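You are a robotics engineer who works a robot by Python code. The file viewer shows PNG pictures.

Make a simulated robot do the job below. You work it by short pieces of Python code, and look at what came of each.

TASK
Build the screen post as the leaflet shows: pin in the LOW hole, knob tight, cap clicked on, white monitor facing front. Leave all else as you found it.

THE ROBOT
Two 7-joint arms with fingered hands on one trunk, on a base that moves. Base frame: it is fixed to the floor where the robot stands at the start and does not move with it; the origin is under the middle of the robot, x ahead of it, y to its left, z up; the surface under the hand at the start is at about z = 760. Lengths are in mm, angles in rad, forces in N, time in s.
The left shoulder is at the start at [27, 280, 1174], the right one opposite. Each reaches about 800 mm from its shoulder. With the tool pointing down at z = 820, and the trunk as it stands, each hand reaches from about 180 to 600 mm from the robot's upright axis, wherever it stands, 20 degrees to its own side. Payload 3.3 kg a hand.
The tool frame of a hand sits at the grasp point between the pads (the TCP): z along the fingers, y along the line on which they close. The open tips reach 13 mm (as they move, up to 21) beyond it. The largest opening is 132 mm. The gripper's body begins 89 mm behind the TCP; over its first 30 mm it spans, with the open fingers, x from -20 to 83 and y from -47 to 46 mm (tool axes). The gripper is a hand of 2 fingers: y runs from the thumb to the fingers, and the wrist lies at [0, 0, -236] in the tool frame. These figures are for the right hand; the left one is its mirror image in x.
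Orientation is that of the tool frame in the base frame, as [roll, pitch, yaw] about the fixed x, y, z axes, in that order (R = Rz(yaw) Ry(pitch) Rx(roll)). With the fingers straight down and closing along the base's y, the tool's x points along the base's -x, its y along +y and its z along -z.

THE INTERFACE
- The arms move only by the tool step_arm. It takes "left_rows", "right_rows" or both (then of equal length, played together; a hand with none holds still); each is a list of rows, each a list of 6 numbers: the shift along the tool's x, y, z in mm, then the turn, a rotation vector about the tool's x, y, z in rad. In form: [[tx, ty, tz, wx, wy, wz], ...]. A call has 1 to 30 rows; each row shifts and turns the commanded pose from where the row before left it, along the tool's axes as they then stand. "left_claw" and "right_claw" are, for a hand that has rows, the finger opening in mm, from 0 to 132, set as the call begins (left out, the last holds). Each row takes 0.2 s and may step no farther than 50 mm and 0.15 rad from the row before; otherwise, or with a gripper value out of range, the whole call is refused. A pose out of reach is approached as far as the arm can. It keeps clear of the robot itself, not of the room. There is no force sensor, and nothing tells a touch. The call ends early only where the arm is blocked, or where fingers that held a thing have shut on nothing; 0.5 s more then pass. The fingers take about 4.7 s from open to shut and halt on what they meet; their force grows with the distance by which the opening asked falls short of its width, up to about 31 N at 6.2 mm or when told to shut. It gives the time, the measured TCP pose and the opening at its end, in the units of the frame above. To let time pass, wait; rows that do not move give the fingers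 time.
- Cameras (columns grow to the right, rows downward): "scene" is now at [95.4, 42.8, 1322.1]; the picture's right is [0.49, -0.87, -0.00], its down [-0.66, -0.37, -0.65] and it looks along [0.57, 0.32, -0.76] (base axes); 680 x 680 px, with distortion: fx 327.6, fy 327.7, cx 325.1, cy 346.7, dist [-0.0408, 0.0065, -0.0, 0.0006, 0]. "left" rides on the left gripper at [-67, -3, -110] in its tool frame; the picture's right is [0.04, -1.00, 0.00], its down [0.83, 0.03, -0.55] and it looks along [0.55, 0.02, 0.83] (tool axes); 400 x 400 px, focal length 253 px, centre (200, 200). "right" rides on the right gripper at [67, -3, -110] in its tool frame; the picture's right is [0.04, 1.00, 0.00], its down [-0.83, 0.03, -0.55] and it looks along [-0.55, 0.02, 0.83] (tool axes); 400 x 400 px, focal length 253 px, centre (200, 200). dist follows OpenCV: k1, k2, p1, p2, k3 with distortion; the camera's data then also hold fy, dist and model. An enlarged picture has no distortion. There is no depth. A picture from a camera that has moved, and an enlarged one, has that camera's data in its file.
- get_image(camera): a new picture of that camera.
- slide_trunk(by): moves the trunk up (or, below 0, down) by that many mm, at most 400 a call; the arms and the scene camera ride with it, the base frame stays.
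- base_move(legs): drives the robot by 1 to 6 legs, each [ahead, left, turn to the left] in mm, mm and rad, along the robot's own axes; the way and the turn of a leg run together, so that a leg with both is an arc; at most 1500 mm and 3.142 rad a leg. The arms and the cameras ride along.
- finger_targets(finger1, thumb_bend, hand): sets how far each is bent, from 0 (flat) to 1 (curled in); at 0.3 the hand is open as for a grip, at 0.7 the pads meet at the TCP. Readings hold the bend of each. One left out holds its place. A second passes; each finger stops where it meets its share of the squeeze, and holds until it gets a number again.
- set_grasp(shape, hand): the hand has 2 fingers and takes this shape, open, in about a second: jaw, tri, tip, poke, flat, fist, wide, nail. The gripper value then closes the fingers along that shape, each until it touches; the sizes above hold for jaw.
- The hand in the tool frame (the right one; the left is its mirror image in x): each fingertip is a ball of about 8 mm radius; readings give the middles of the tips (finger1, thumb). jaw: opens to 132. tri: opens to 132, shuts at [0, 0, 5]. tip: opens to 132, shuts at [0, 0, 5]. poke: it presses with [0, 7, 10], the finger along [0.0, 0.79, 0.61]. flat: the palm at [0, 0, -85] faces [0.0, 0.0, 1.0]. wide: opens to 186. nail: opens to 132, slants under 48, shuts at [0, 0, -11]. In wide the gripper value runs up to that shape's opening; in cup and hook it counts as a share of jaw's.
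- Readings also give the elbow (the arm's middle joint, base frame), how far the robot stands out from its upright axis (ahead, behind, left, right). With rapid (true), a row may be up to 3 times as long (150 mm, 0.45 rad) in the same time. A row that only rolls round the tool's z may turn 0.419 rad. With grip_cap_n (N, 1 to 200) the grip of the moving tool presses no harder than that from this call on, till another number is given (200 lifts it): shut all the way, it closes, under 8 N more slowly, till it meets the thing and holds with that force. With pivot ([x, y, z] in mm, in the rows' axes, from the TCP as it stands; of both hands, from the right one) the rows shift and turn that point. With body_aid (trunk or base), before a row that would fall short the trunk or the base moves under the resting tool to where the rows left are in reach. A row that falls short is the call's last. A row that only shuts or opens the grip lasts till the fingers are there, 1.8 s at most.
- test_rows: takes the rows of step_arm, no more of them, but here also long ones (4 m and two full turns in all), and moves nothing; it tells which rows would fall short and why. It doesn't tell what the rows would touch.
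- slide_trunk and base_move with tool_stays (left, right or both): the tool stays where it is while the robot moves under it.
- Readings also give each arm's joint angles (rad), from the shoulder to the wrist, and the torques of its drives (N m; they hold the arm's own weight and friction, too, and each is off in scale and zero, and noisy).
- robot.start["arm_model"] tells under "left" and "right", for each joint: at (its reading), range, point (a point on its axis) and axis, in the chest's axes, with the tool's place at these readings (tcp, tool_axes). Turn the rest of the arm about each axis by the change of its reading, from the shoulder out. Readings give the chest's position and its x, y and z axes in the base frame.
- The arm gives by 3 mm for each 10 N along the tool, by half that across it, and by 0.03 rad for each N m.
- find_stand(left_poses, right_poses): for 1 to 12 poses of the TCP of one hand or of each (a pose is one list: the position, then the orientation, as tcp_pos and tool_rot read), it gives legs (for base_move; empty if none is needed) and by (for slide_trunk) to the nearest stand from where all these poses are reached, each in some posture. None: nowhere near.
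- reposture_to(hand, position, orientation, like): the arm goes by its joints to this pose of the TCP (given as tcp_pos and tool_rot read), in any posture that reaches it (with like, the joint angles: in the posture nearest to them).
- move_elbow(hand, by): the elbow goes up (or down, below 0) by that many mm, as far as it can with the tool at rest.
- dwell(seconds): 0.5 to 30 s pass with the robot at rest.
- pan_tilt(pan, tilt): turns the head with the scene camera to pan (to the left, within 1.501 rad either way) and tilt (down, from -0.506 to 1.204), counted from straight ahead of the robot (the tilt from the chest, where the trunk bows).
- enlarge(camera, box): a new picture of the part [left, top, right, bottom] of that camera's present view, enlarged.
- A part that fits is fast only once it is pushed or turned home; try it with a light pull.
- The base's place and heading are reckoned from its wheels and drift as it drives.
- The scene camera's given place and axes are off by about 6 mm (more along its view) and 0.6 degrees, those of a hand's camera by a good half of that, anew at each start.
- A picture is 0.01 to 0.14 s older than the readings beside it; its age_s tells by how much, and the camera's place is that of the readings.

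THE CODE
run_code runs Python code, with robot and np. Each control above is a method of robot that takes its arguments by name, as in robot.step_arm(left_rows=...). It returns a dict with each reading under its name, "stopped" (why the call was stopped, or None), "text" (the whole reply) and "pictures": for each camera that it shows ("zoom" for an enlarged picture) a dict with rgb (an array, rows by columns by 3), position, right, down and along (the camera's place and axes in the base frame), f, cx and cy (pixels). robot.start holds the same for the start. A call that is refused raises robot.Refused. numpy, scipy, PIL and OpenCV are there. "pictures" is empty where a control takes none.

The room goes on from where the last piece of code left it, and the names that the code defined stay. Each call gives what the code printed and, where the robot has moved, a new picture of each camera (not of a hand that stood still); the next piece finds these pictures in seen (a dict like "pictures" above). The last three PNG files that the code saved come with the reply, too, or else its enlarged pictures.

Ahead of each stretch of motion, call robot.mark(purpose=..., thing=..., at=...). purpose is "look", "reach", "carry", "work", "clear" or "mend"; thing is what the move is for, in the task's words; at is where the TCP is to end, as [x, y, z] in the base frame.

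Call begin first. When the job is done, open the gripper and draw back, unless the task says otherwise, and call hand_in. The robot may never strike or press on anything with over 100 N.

Request:
begin()

```text
The code runs in /workdir/runs/start0.
time: 0.0
left_tcp_pos: [350.8, 348.9, 1021.7]
left_tool_rot: [3.14, -0.002, 3.14]
left_gripper_width: 131.9
left_shape: jaw
left_bend: [0.3, 0.3]
left_fingertips: [[0.7, 73.8, 4.5], [-0.1, -74.8, 4.5]]
left_joint angles: [-0.417, 2.522, 0.511, 2.014, -1.004, 0.654, -2.033]
left_joint torques: [6.97, 3.68, 2.66, -4.85, -0.1, -0.17, -0.02]
left_elbow: [154.0, 441.8, 1384.9]
right_tcp_pos: [282.8, 18.2, 954.3]
right_tool_rot: [-3.138, -0.003, 3.142]
right_gripper_width: 132.0
right_shape: jaw
right_bend: [0.3, 0.3]
right_fingertips: [[-0.6, 74.1, 5.8], [-0.1, -73.8, 4.9]]
right_joint angles: [2.171, -0.23, -1.798, 1.721, -1.121, 0.489, 2.0]
right_joint torques: [9.53, 3.77, 4.78, -1.65, -0.19, 0.01, 0.05]
right_elbow: [262.1, -185.9, 1318.6]
trunk travel left (down, up): [-456.0, 305.0]
robot x, y, heading: [-3.2, -0.2, -0.0]
stands out: [442.0, 280.0, 514.0, 341.0]
chest position: [10.0, 2.7, 1173.1]
chest axes: [[0.9994, -0.0001, -0.0348], [0.0, 1.0, -0.0018], [0.0348, 0.0018, 0.9994]]
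head pan, tilt: [0.517, 0.853]
at 0 s; pictures: scene, right, left
```

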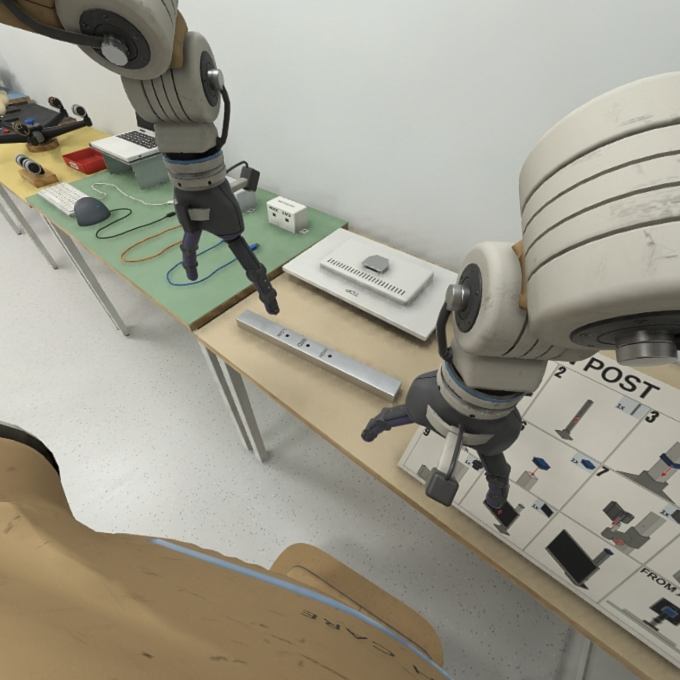

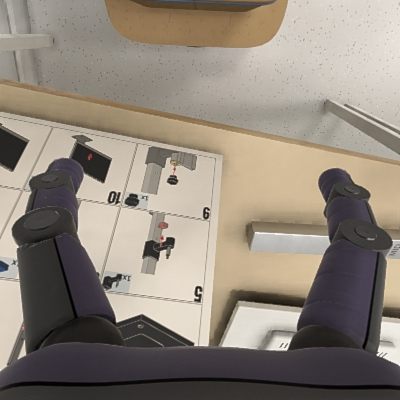

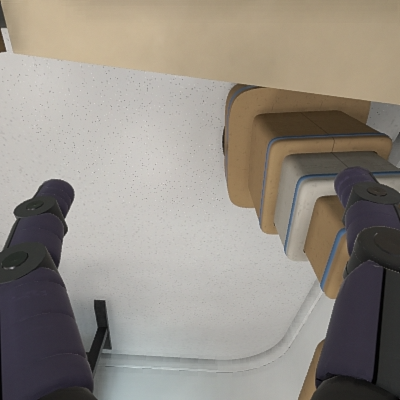

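```python
import numpy as np, cv2
from PIL import Image
print(robot.start.keys())
print(robot.start['arm_model'])
robot.mark(purpose="look", thing="leaflet and parts", at=[283,18,954])
r=robot.pan_tilt(pan=-0.55, tilt=0.85)
print(r['text'])
print({k:v for k,v in r['pictures']['scene'].items() if k!='rgb'})
```

```text
dict_keys(['stopped', 'text', 'time', 'left_tcp_pos', 'left_tool_rot', 'left_gripper_width', 'left_shape', 'left_bend', 'left_fingertips', 'left_joint angles', 'left_joint torques', 'left_elbow', 'right_tcp_pos', 'right_tool_rot', 'right_gripper_width', 'right_shape', 'right_bend', 'right_fingertips', 'right_joint angles', 'right_joint torques', 'right_elbow', 'trunk travel left (down, up)', 'robot x, y, heading', 'stands out', 'chest position', 'chest axes', 'head pan, tilt', 'pictures', 'arm_model'])
{'left': {'at': [-0.41696, 2.52287, 0.51068, 2.01324, -1.00356, 0.6545, -2.03348], 'range': [[-1.15192, 2.96706], [-0.40143, 2.56563], [-2.56563, 2.56563], [0.03491, 2.51327], [-1.46608, 1.46608], [-2.00713, 2.00713], [-3.00197, 3.00197]], 'point': [[16.1, 212.1, 1.2], [16.1, 278.1, 1.4], [44.7, 328.7, 66.6], [137.3, 435.4, 216.3], [292.3, 325.1, 154.5], [332.9, 344.5, 99.9], [335.0, 344.6, 44.9]], 'axis': [[0.0001, -1.0, -0.0018], [0.9157, 0.0008, -0.4019], [-0.3274, -0.5787, -0.7469], [0.2441, 0.7119, -0.6585], [-0.6867, -0.3526, -0.6357], [-0.4464, 0.8947, -0.0142], [-0.0372, -0.0027, 0.9993]], 'slides': [False, False, False, False, False, False, False], 'tcp': [341.7, 345.1, -136.3], 'tool_axes': [[-0.9993, -0.0004, -0.0372], [-0.0005, 1.0, 0.0027], [0.0372, 0.0027, -0.9993]]}, 'right': {'at': [2.17049, -0.23038, -1.79734, 1.72142, -1.12015, 0.48887, 2.00067], 'range': [[-1.15192, 2.96706], [-0.40143, 2.56563], [-2.56563, 2.56563], [0.03491, 2.51327], [-1.46608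, 1.46608], [-2.00713, 2.00713], [-3.00197, 3.00197]], 'point': [[16.1, -216.3, 0.5], [16.1, -282.3, 0.4], [86.2, -262.5, 48.6], [248.1, -189.2, 152.5], [235.5, 0.2, 89.6], [268.0, 14.3, 28.3], [270.0, 14.4, -26.6]], 'axis': [[0.0001, -1.0, -0.0018], [0.5671, 0.0015, -0.8236], [0.8019, 0.2274, 0.5526], [-0.5949, 0.2173, 0.7739], [0.7844, 0.3673, 0.4999], [-0.4171, 0.9087, -0.0131], [0.0369, 0.0025, -0.9993]], 'slides': [False, False, False, False, False, False, False], 'tcp': [276.7, 14.9, -207.8], 'tool_axes': [[-0.9993, -0.0006, -0.0369], [-0.0007, 1.0, 0.0025], [0.0369, 0.0025, -0.9993]]}}
time: 1.7
left_tcp_pos: [351.2, 348.9, 1021.5]
left_tool_rot: [3.141, -0.004, 3.14]
left_gripper_width: 131.9
left_shape: jaw
left_bend: [0.3, 0.3]
left_fingertips: [[0.7, 73.8, 4.5], [-0.1, -74.8, 4.5]]
left_joint angles: [-0.419, 2.524, 0.51, 2.011, -1.004, 0.656, -2.035]
left_joint torques: [6.91, 3.85, 2.87, -5.02, -0.1, -0.24, 0.01]
left_elbow: [156.5, 437.7, 1382.3]
right_tcp_pos: [283.0, 18.2, 954.0]
right_tool_rot: [-3.138, -0.003, 3.142]
right_gripper_width: 132.0
right_shape: jaw
right_bend: [0.3, 0.3]
right_fingertips: [[-0.6, 74.1, 5.8], [-0.1, -73.8, 4.9]]
right_joint angles: [2.169, -0.232, -1.799, 1.719, -1.121, 0.49, 1.998]
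right_joint torques: [9.84, 4.21, 4.96, -1.59, -0.16, 0.0, 0.09]
right_elbow: [262.1, -185.9, 1318.6]
trunk travel left (down, up): [-456.0, 305.0]
robot x, y, heading: [-3.2, -0.2, -0.0]
stands out: [442.0, 280.0, 514.0, 341.0]
chest position: [10.0, 2.7, 1173.1]
chest axes: [[0.9994, -0.0001, -0.0348], [0.0, 1.0, -0.0017], [0.0348, 0.0017, 0.9994]]
head pan, tilt: [-0.55, 0.85]
Traceback (most recent call last):
  File "code1", line 9, in <module>
    print({k:v for k,v in r['pictures']['scene'].items() if k!='rgb'})
                          ~~~~~~~~~~~~~^^^^^^^^^
KeyError: 'scene'
at 2 s; pictures: scene
```

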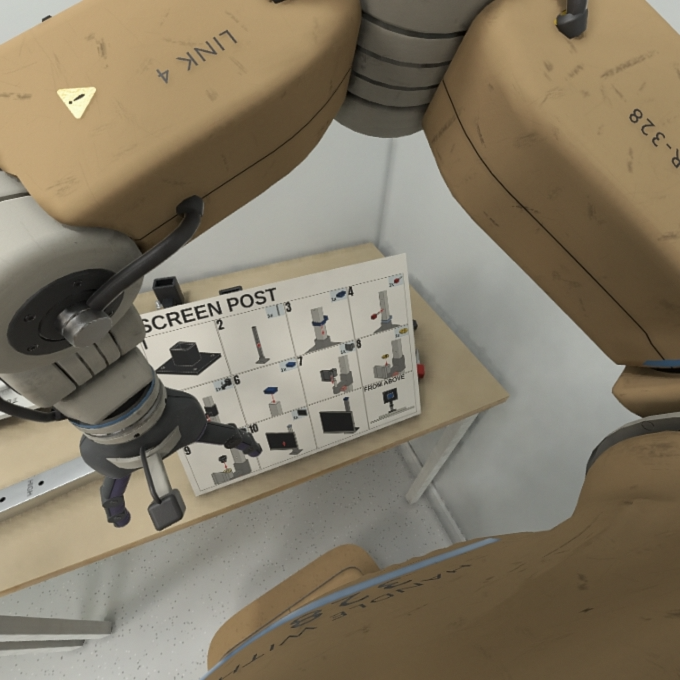

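```python
def Z(cam,box,name=None):
    r=robot.enlarge(camera=cam,box=box)
    p=r['pictures']['zoom']
    if name: Image.fromarray(p['rgb']).save(name)
    return p
def info(p): return {k:v for k,v in p.items() if k!='rgb'}
print(info(seen['scene']))
p=Z('scene',[130,250,430,550],'a.png');print(info(p),p['rgb'].shape)
p=Z('scene',[140,290,290,440],'b.png')
p=Z('scene',[280,260,430,410],'c.png')
```

```text
{'position': array([  94.2,  -40.6, 1322.6]), 'right': array([-0.523 , -0.8523,  0.0032]), 'down': array([-0.6426,  0.3919, -0.6585]), 'along': array([ 0.5599, -0.3465, -0.7526]), 'f': 327.6, 'cx': 325.1, 'cy': 346.7, 'fy': 327.7, 'dist': array([-0.0408,  0.0065, -0.    ,  0.0006,  0.    ]), 'model': 'radial', 'age_s': 0.042}
{'position': array([  94.2,  -40.6, 1322.6]), 'right': array([-0.523 , -0.8523,  0.0032]), 'down': array([-0.6426,  0.3919, -0.6585]), 'along': array([ 0.5599, -0.3465, -0.7526]), 'f': 723.5, 'cx': 444.0, 'cy': 217.6, 'age_s': 0.042} (680, 680, 3)
at 2 s; pictures: a.png, b.png, c.png
```

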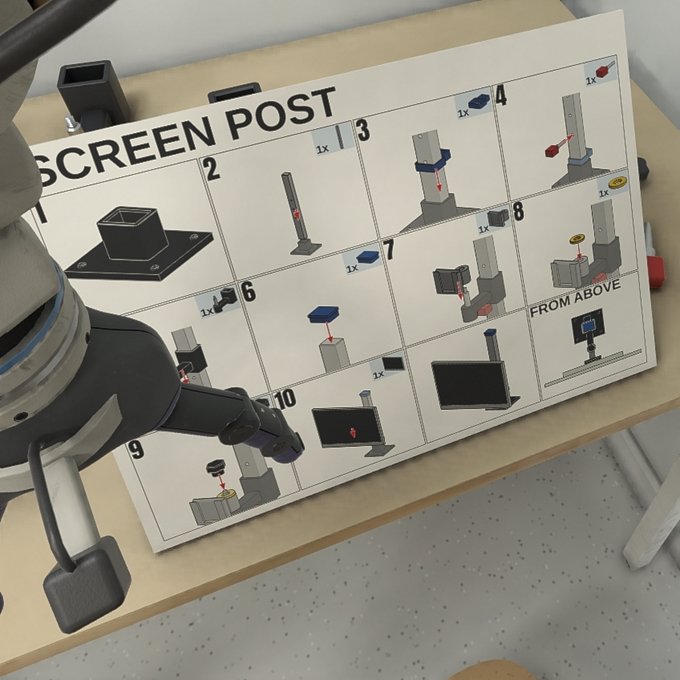

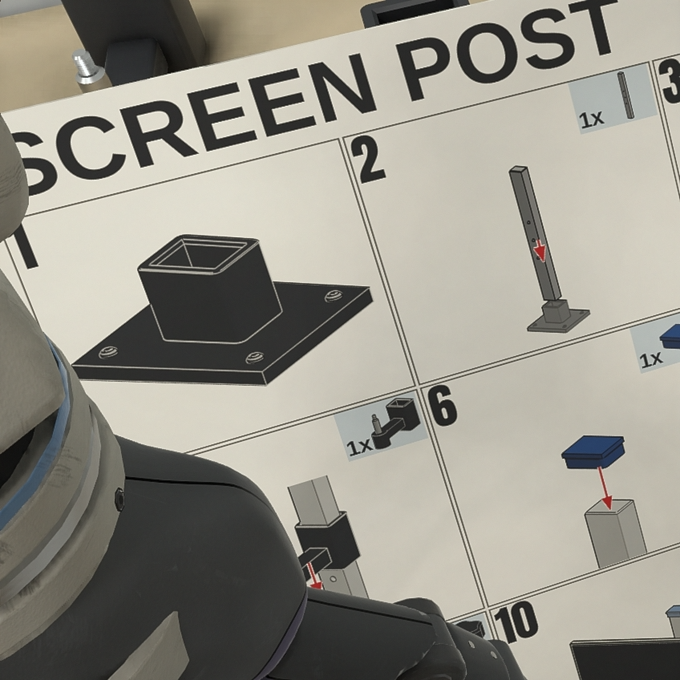

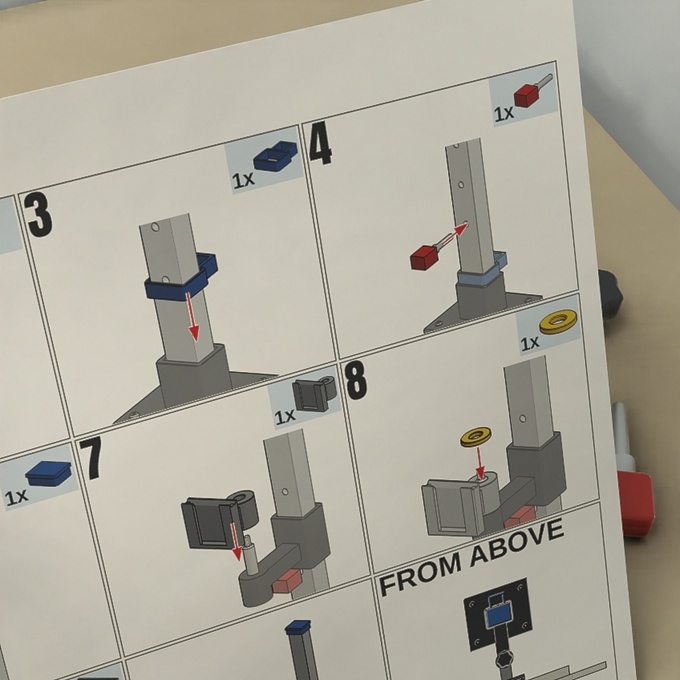

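```python
p=Z('scene',[310,340,425,455],'a.png')
p=Z('scene',[180,380,310,510],'b.png')
p=Z('scene',[280,270,395,385],'c.png')
```

```text
at 2 s; pictures: a.png, b.png, c.png
```

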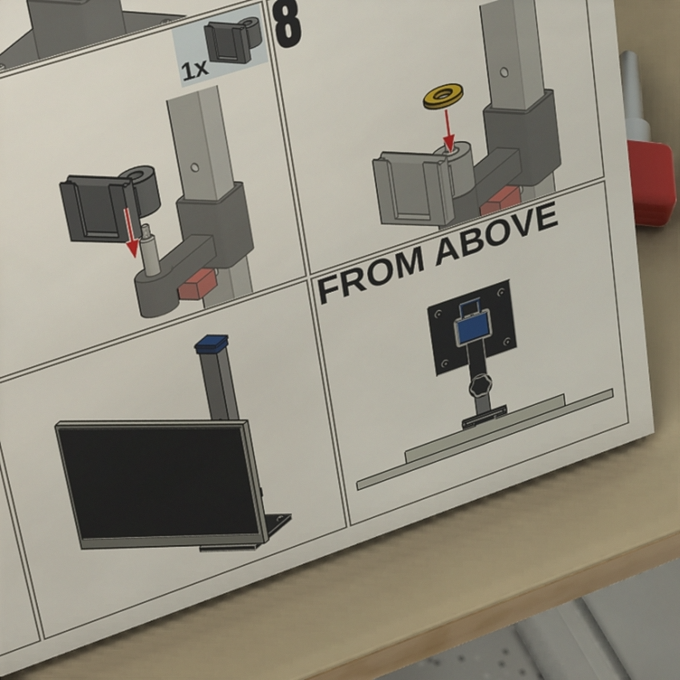

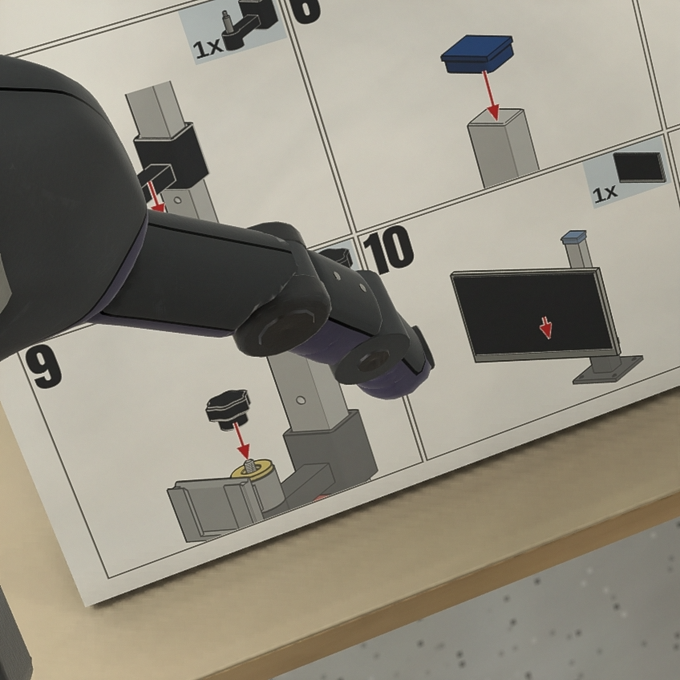

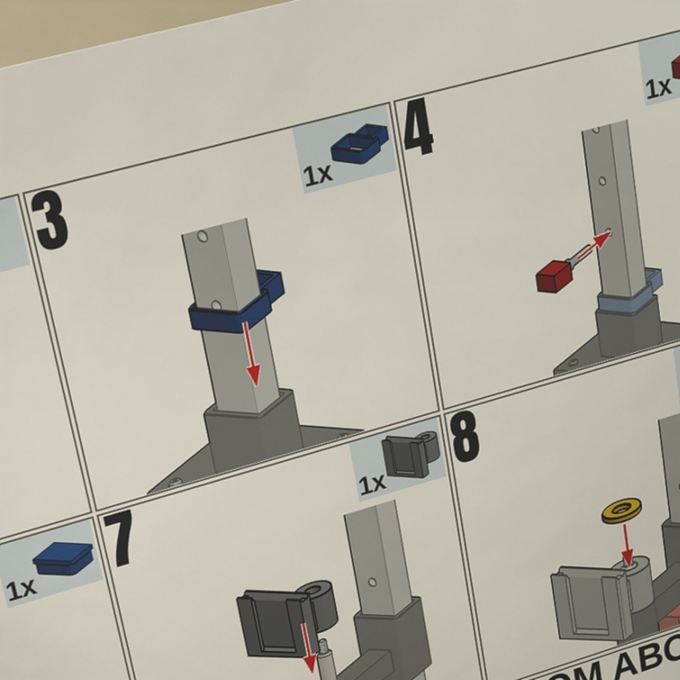

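```python
def Zr(cam,box,name):
    p=Z(cam,box); Image.fromarray(p['rgb'][::-1,::-1]).resize((800,800),Image.LANCZOS).save(name); return p
p=Zr('right',[100,190,220,310],'a.png')
p=Zr('right',[115,125,225,235],'b.png')
p=Zr('right',[30,110,140,220],'c.png')
print(info(p),p['rgb'].shape)
```

```text
{'position': array([ 215.6,   17.2, 1064. ]), 'right': array([-0.0428,  0.999 , -0.0021]), 'down': array([0.8329, 0.0368, 0.5521]), 'along': array([ 0.5517,  0.022 , -0.8338]), 'f': 918.9, 'cx': 618.2, 'cy': 327.3, 'age_s': 0.021} (400, 400, 3)
at 2 s; pictures: a.png, b.png, c.png
```

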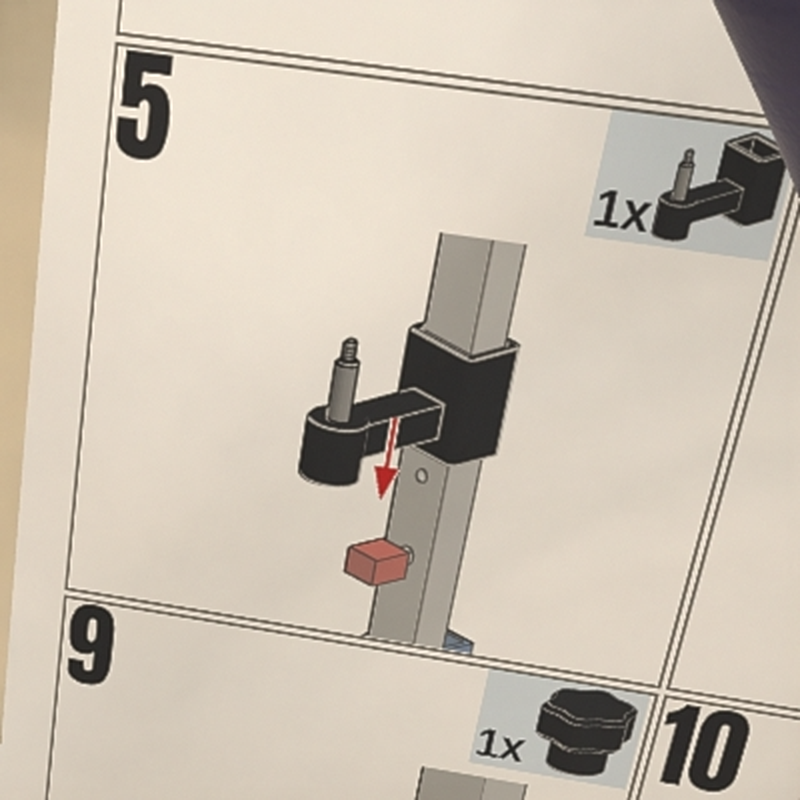

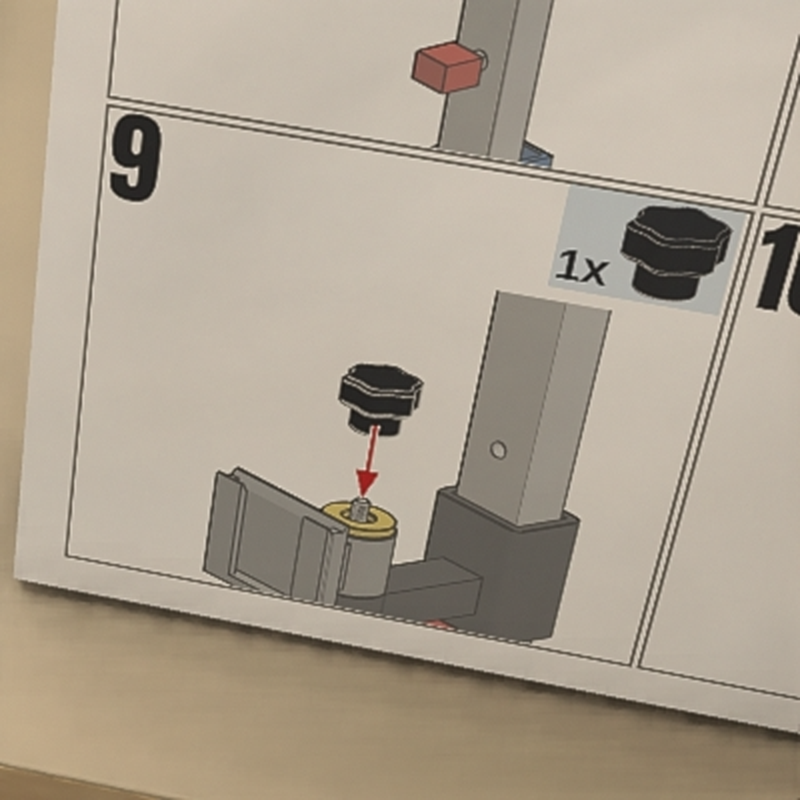

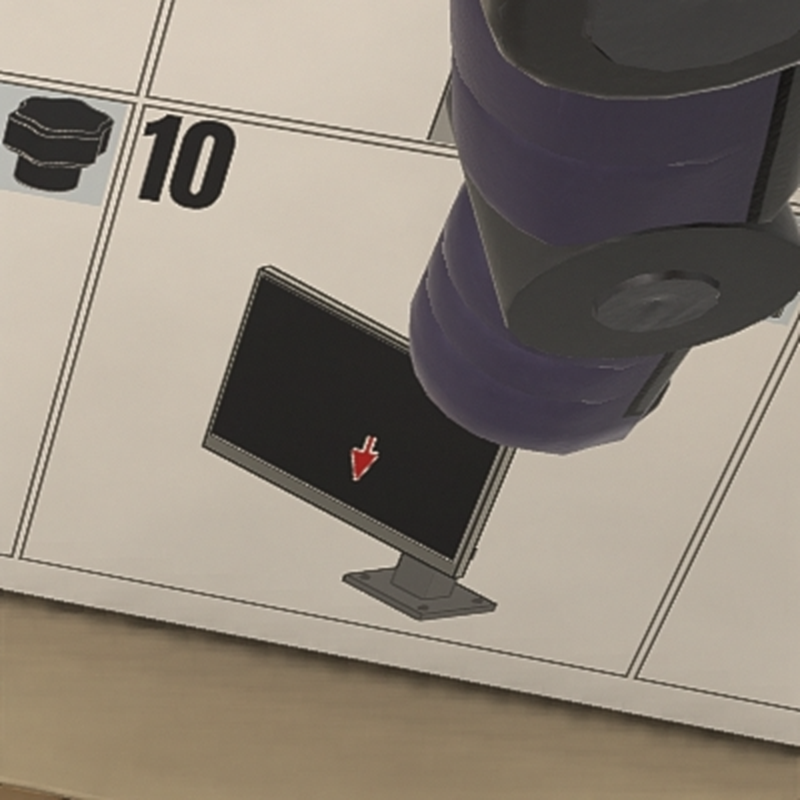

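```python
from scipy.spatial.transform import Rotation as Rot
np.set_printoptions(precision=3,suppress=True,linewidth=160)
def ray(p,u,v):
    if 'dist' in p:
        K=np.array([[p['f'],0,p['cx']],[0,p.get('fy',p['f']),p['cy']],[0,0,1]])
        x,y=cv2.undistortPoints(np.array([[[u,v]]],float),K,np.array(p['dist'],float))[0,0]
    else:
        x,y=(u-p['cx'])/p['f'],(v-p['cy'])/p['f']
    d=np.array(p['right'])*x+np.array(p['down'])*y+np.array(p['along'])
    return np.array(p['position'],float),d/np.linalg.norm(d)
def onz(p,u,v,z=760):
    o,d=ray(p,u,v); return o+d*(z-o[2])/d[2]
def proj(p,P):
    q=np.array(P,float)-np.array(p['position'])
    c=np.array([q@p['right'],q@p['down'],q@p['along']])
    if 'dist' in p:
        K=np.array([[p['f'],0,p['cx']],[0,p.get('fy',p['f']),p['cy']],[0,0,1]])
        return cv2.projectPoints(c[None,None],np.zeros(3),np.zeros(3),K,np.array(p['dist'],float))[0][0,0]
    return np.array([p['cx']+p['f']*c[0]/c[2],p['cy']+p['f']*c[1]/c[2]])
def tri(*obs):
    A=np.zeros((3,3));b=np.zeros(3);L=[]
    for p,u,v in obs:
        o,d=ray(p,u,v);M=np.eye(3)-np.outer(d,d);A+=M;b+=M@o;L.append((M,o))
    X=np.linalg.solve(A,b)
    return X,[round(float(np.linalg.norm(M@(X-o))),2) for M,o in L]
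S0=robot.start['pictures']['scene'];R0=robot.start['pictures']['right'];L0=robot.start['pictures']['left']
S1=robot.get_image(camera='scene')['pictures']['scene']
print('leaflet BL',onz(S1,196,495),onz(S0,398,466),onz(R0,223,155))
print(tri((S1,196,495),(S0,398,466),(R0,223,155)))
print('BR',onz(S1,421,414))
for z in (760,800,850,900,950): print('TR',z,onz(S1,405,253,z))
print('table',onz(S1,509,397),onz(S1,371,242),onz(S0,194,331),onz(S0,343,229),onz(S1,0,590))
print('post',onz(S0,237,322),onz(S0,395,402))
print('monitor',onz(S0,284,270),onz(S0,427,342),onz(S0,341,231))
```

```text
leaflet BL [346.675  52.386 760.   ] [342.859  37.927 760.   ] [346.017  52.097 760.   ]
(array([306.323,  39.427, 848.414]), [1.79, 2.31, 2.88])
BR [ 267.562 -367.849  760.   ]
TR 760 [ 710.734 -708.801  760.   ]
TR 800 [ 666.9   -661.293  800.   ]
TR 850 [ 612.106 -601.908  850.   ]
TR 900 [ 557.313 -542.523  900.   ]
TR 950 [ 502.52  -483.138  950.   ]
table [ 201.517 -548.357  760.   ] [ 814.779 -656.754  760.   ] [407.138 579.306 760.   ] [996.615 486.084 760.   ] [361.711 337.033 760.   ]
post [481.663 508.886 760.   ] [460.689  90.656 760.   ]
monitor [712.338 527.951 760.   ] [646.816  85.657 760.   ] [982.006 485.899 760.   ]
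at 2 s; pictures: none, as the robot has not moved
```

```python
def crop(p,box,name,s=None,grid=0):
    l,t,r,b=box
    s=s or max(1,int(900/max(r-l,b-t)))
    im=Image.fromarray(p['rgb']).crop(box).resize(((r-l)*s,(b-t)*s),Image.BICUBIC); im.save(name); print(name,'scale',s,'origin',l,t)
crop(S0,(180,200,480,500),'a.png')
crop(R0,(100,100,400,400),'b.png')
crop(S1,(0,250,300,550),'c.png')
```

```text
a.png scale 3 origin 180 200
b.png scale 3 origin 100 100
c.png scale 3 origin 0 250
at 2 s; pictures: a.png, b.png, c.png
```

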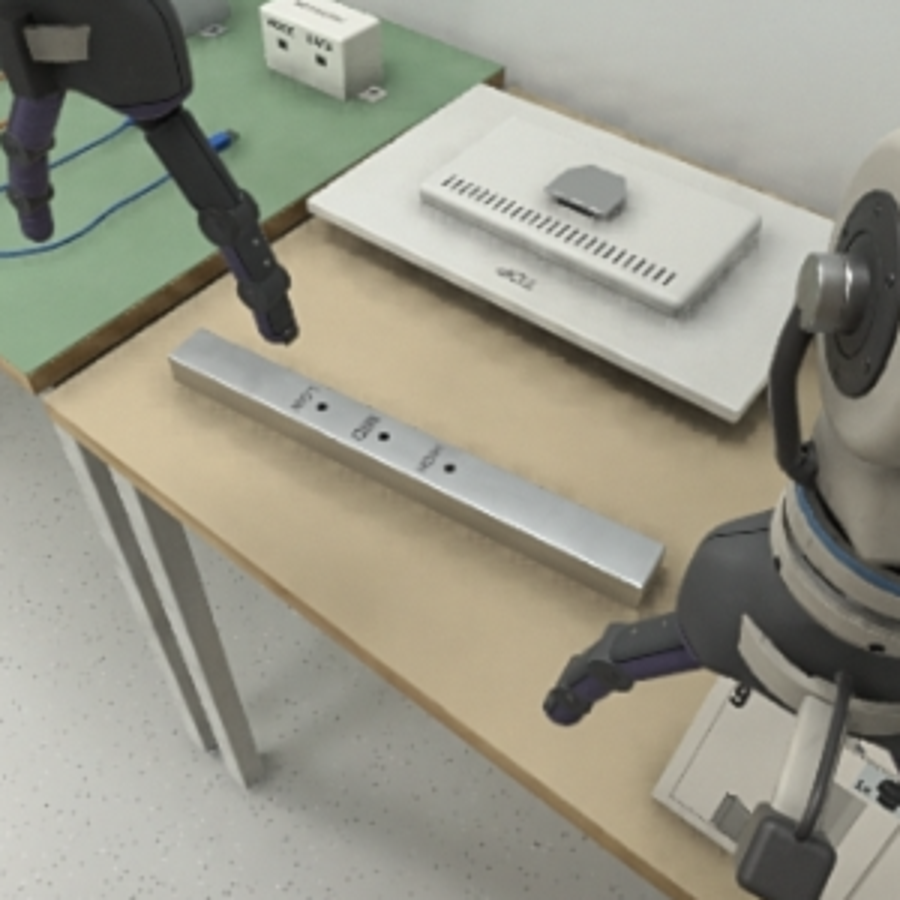

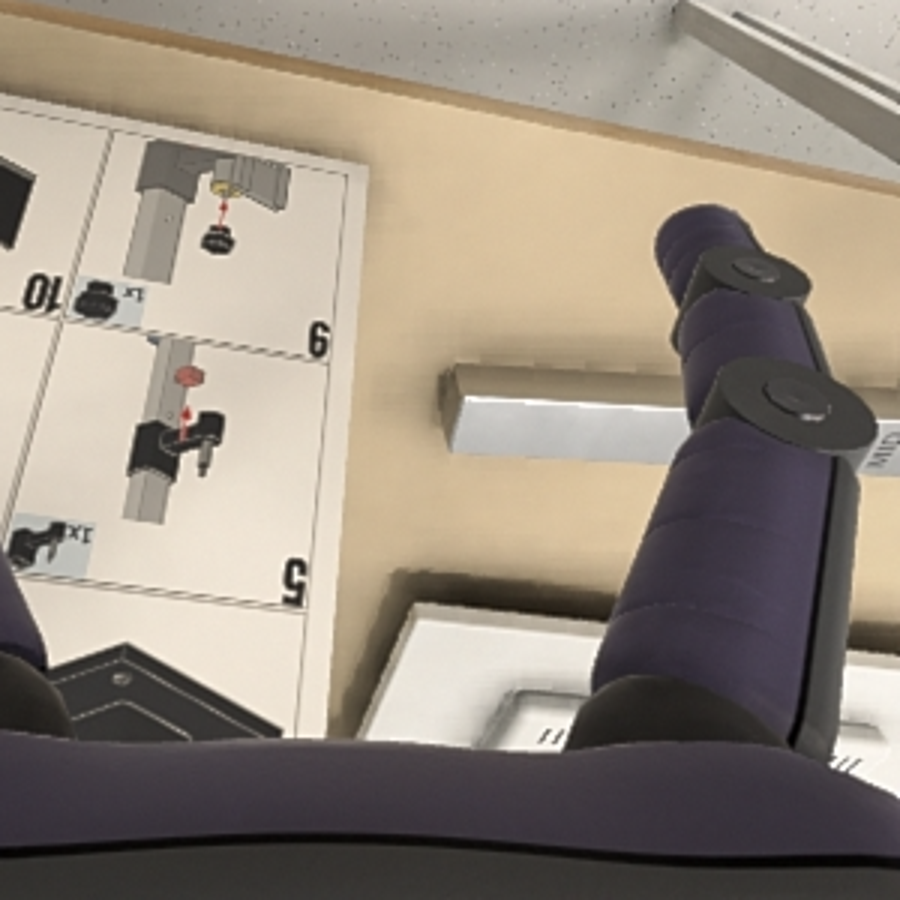

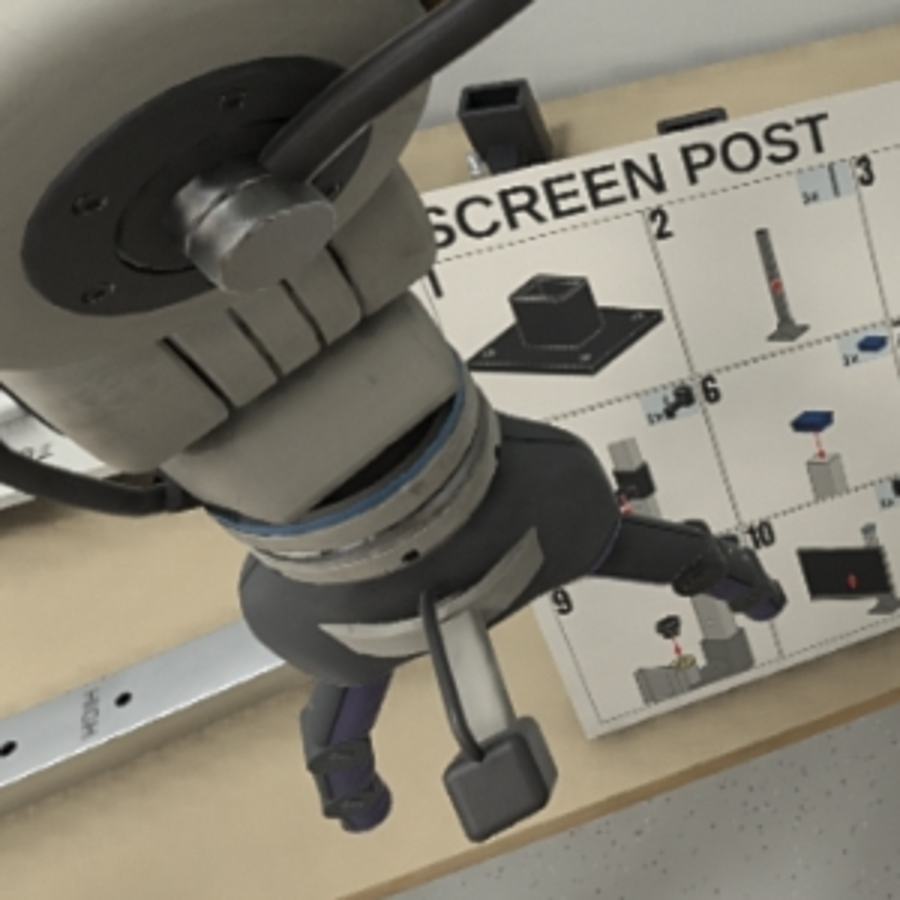

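```python
a=lambda u,v:(S0,180+u/3-.5,200+v/3-.5)
b=lambda u,v:(R0,100+u/3-.5,100+v/3-.5)
c=lambda u,v:(S1,u/3-.5,250+v/3-.5)
print('post top near end',tri(a(641,587),b(464,396)))
print('post top far end',tri(a(664,548),b(453,453)))
print('post bottom near',tri(a(638,606),b(456,365)))
print('HIGH hole',tri(a(449,468),c(123,699)))
print('mon corner',tri(a(738,415),b(416,606)))
print('leaf BL',tri(a(653,795),b(369,167),c(588,739)))
print('leaf 5/1 line',tri(b(307,610),(S1,172,390)))
print('foot bolt',tri(b(121,680),c(585,357)))
print('foot corner',tri(b(127,645),c(595,374)))
print('2',tri((S0,559,372),c(660,222)))
print('3',tri((S0,653,417),(S1,289,308)))
```

```text
post top near end (array([440.554,  97.638, 803.29 ]), [4.15, 4.15])
post top far end (array([472.176,  96.125, 807.385]), [4.52, 4.52])
post bottom near (array([435.494,  95.566, 788.543]), [4.9, 4.9])
HIGH hole (array([435.711, 226.794, 851.428]), [0.94, 0.94])
mon corner (array([628.953,  97.649, 782.337]), [8.41, 8.41])
leaf BL (array([310.533,  41.065, 839.567]), [1.2, 1.92, 0.88])
leaf 5/1 line (array([465.27 ,  22.337, 891.6  ]), [7.5, 7.5])
foot bolt (array([451.526, -30.117, 929.98 ]), [0.42, 0.42])
foot corner (array([447.769, -30.393, 919.918]), [0.28, 0.28])
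2 (array([ 417.6  ,  -81.656, 1026.418]), [0.93, 0.93])
3 (array([ 393.497, -169.153, 1032.922]), [1.17, 1.17])
at 2 s; pictures: none, as the robot has not moved
```

```python
p=Z('scene',[130,250,430,550])
def plane(p,A,B):
    n=np.cross(ray(p,*A)[1],ray(p,*B)[1]);return n/np.linalg.norm(n)
def unit(v): v=np.array(v,float); return v/np.linalg.norm(v)
h=unit(np.cross(plane(p,(157,552),(657,365)),plane(p,(30,145),(623,10))))
v=unit(np.cross(plane(p,(157,552),(113,447)),plane(p,(657,365),(623,10))))
v2=unit(np.cross(plane(p,(200,159),(301,490)),plane(p,(657,365),(623,10))))
print(h,v,v2,h@v,h@v2)
n=unit(np.cross(h,v2));BL=onz(p,157,552,762)
def onplane(p,u,v,P0,n):
    o,d=ray(p,u,v);return o+d*((P0-o)@n)/(d@n)
print(BL,onplane(p,657,365,BL,n),onplane(p,623,10,BL,n),onplane(p,30,145,BL,n))
```

```text
[-0.173 -0.985 -0.008] [-0.495  0.086 -0.865] [ 0.504 -0.096  0.858] 0.007879780305477048 0.00013600111932034445
[343.374  50.903 762.   ] [ 269.276 -370.098  758.675] [ 423.546 -399.365 1021.124] [ 494.46     3.548 1024.306]
at 2 s; pictures: 014_zoom.png
```

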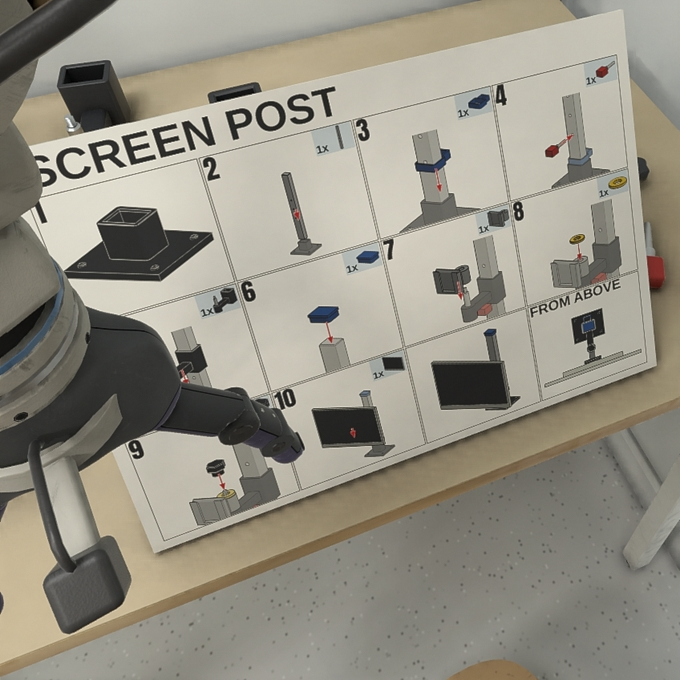

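```python
p=Z('left',[200,70,400,270]);Image.fromarray(p['rgb']).resize((800,800),Image.LANCZOS).save('a.png')
print(info(L0))
for z in (0,200,300): print('base front',z,onz(R0,190,46,z),onz(L0,240,85,z),onz(L0,235,205,z))
for z in (300,400,500,600,700,800): print(z,onz(L0,258,114,z),onz(L0,275,138,z),onz(L0,288,155,z),onz(L0,303,178,z),onz(L0,320,197,z))
print('table edge',onz(L0,10,53),onz(L0,399,103))
print('socket',[onz(S1,230,290,z) for z in (800,820)])
print('sleeve',[onz(S1,165,282,z) for z in (810,830)])
print('pin',onz(S1,420,370,770),'knob',onz(S1,415,325,775))
```

```text
{'position': array([ 416.8,  345.2, 1132.2]), 'right': array([-0.041, -0.999,  0.001]), 'down': array([-0.832,  0.034,  0.553]), 'along': array([-0.553,  0.022, -0.833]), 'f': 252.7, 'cx': 200.0, 'cy': 200.0, 'age_s': 0.019}
base front 0 [257.958 -18.217   0.   ] [228.329 186.615   0.   ] [-375.234  185.528    0.   ]
base front 200 [249.941 -11.579 200.   ] [261.622 214.629 200.   ] [-235.323  213.734  200.   ]
base front 300 [245.933  -8.261 300.   ] [278.268 228.635 300.   ] [-165.368  227.837  300.   ]
300 [189.445 166.573 300.   ] [106.829 101.904 300.   ] [ 42.523  48.289 300.   ] [-52.743 -21.797 300.   ] [-140.816 -104.124  300.   ]
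400 [216.765 188.038 400.   ] [144.076 131.139 400.   ] [ 87.497  83.967 400.   ] [  3.679  22.302 400.   ] [-73.811 -50.132 400.   ]
500 [244.085 209.502 500.   ] [181.323 160.374 500.   ] [132.471 119.644 500.   ] [ 60.101  66.402 500.   ] [ -6.806   3.861 500.   ]
600 [271.404 230.967 600.   ] [218.57 189.61 600.  ] [177.446 155.322 600.   ] [116.523 110.502 600.   ] [ 60.199  57.853 600.   ]
700 [298.724 252.431 700.   ] [255.818 218.845 700.   ] [222.42 191.   700.  ] [172.945 154.601 700.   ] [127.204 111.845 700.   ]
800 [326.044 273.895 800.   ] [293.065 248.08  800.   ] [267.395 226.678 800.   ] [229.367 198.701 800.   ] [194.209 165.838 800.   ]
table edge [404.492 587.816 760.   ] [322.253  67.965 760.   ]
socket [array([ 768.283, -176.302,  800.   ]), array([ 742.485, -171.109,  820.   ])]
sleeve [array([873.822, -43.232, 810.   ]), array([843.404, -43.129, 830.   ])]
pin [ 344.739 -432.367  770.   ] knob [ 448.957 -510.132  775.   ]
at 2 s; pictures: a.png
```

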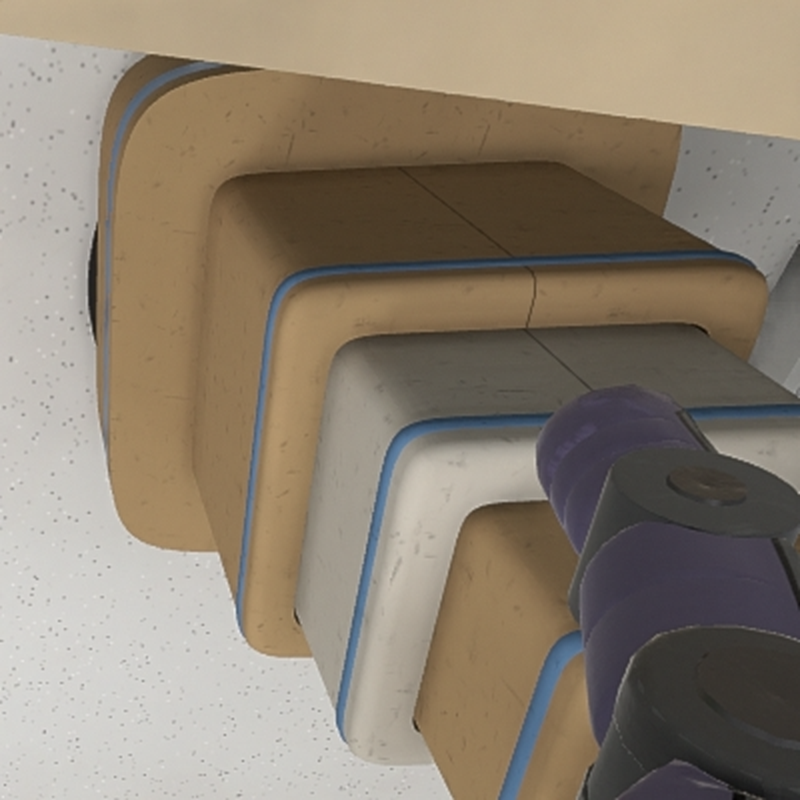

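```python
for uv in [(300,112),(333.75,137),(332,152.5),(355,174)]: print(onplane(L0,*uv,np.zeros(3),np.array([0,1.,0])))
robot.mark(purpose="look", thing="parts behind the leaflet", at=[283,18,1254])
r=robot.slide_trunk(by=300)
print(r['text'])
```

```text
[166.865   0.    214.073]
[171.156   0.    482.41 ]
[132.187   0.    493.966]
[131.069   0.    615.833]
time: 5.9
left_tcp_pos: [349.5, 349.3, 1322.3]
left_tool_rot: [3.141, -0.004, 3.14]
left_gripper_width: 131.9
left_shape: jaw
left_bend: [0.3, 0.3]
left_fingertips: [[0.7, 73.8, 4.5], [-0.1, -74.8, 4.5]]
left_joint angles: [-0.454, 2.553, 0.478, 1.99, -0.96, 0.665, -2.033]
left_joint torques: [7.74, 4.01, 2.53, -5.24, -0.21, -0.12, -0.07]
left_elbow: [152.5, 430.0, 1688.5]
right_tcp_pos: [283.7, 19.3, 1253.2]
right_tool_rot: [-3.138, -0.003, 3.142]
right_gripper_width: 132.0
right_shape: jaw
right_bend: [0.3, 0.3]
right_fingertips: [[-0.6, 74.1, 5.8], [-0.1, -73.8, 4.9]]
right_joint angles: [1.922, -0.223, -1.583, 1.621, -1.459, 0.335, 1.861]
right_joint torques: [10.91, 2.53, 5.91, -0.4, -0.29, 0.08, 0.09]
right_elbow: [281.3, -190.7, 1569.6]
trunk travel left (down, up): [-756.0, 5.0]
robot x, y, heading: [-3.2, -0.2, -0.0]
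stands out: [442.0, 280.0, 507.0, 340.0]
chest position: [3.7, 3.0, 1472.8]
chest axes: [[1.0, 0.0, -0.0029], [0.0, 1.0, -0.0018], [0.0029, 0.0018, 1.0]]
head pan, tilt: [-0.55, 0.85]
at 6 s; pictures: scene, right, left
```

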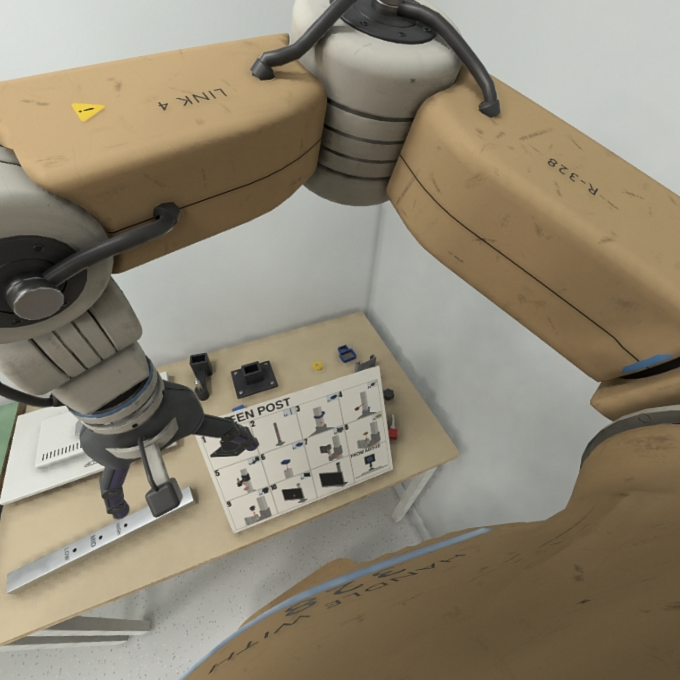

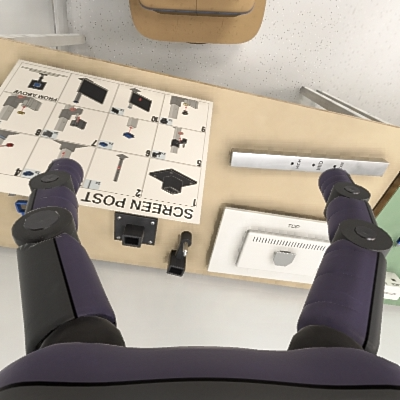

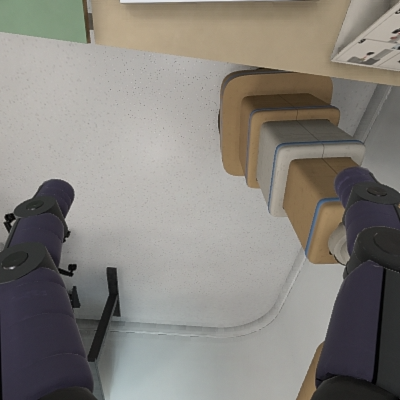

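```python
S2=seen['scene'];R2=seen['right'];L2=seen['left']
S2a=Z('scene',[175,325,290,440],'a.png')
S2b=Z('scene',[300,330,415,445],'b.png')
L2a=Z('left',[310,0,400,90]);Image.fromarray(L2a['rgb']).resize((800,800),Image.LANCZOS).save('c.png')
print(info(S2))
```

```text
{'position': array([  85.2,  -40.1, 1623.1]), 'right': array([-0.523, -0.852,  0.003]), 'down': array([-0.642,  0.392, -0.658]), 'along': array([ 0.56 , -0.346, -0.753]), 'f': 327.6, 'cx': 325.1, 'cy': 346.7, 'fy': 327.7, 'dist': array([-0.041,  0.006, -0.   ,  0.001,  0.   ]), 'model': 'radial', 'age_s': 0.046}
at 6 s; pictures: a.png, b.png, c.png
```

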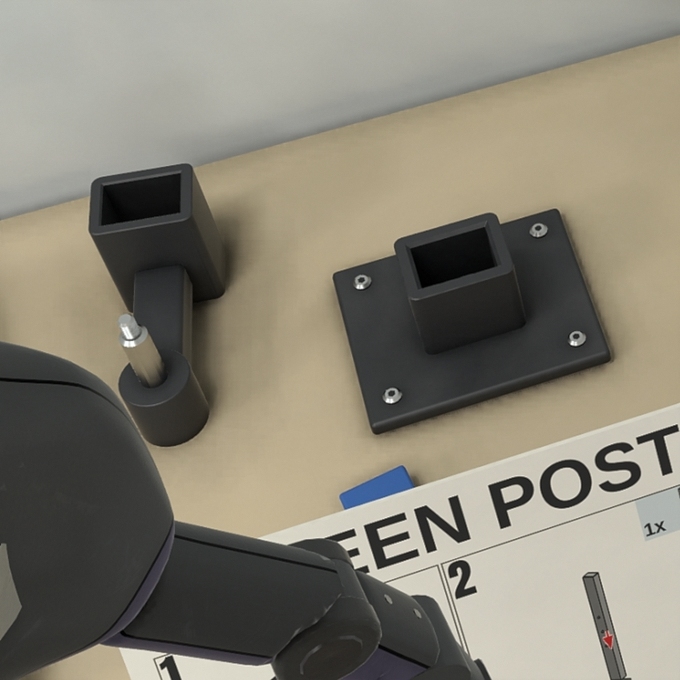

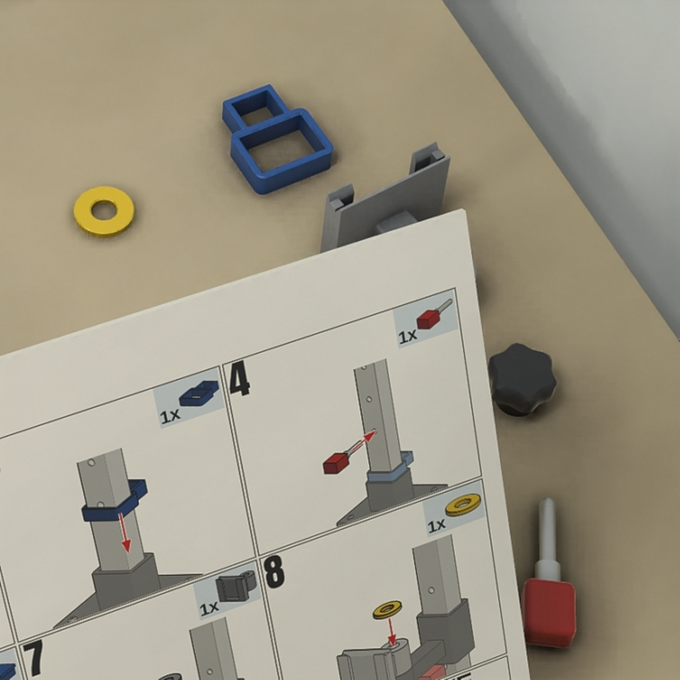

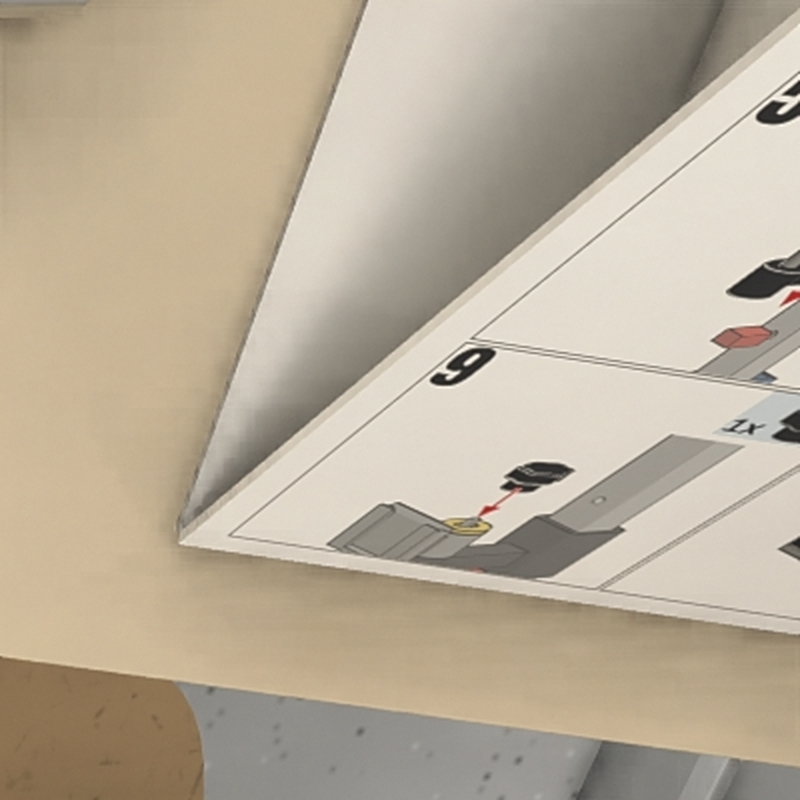

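```python
R2a=Zr('right',[105,195,200,290],'a.png')
R2b=Zr('right',[200,180,335,315],'b.png')
R2c=Zr('right',[225,80,395,250],'c.png')
```

```text
at 6 s; pictures: a.png, b.png, c.png
```

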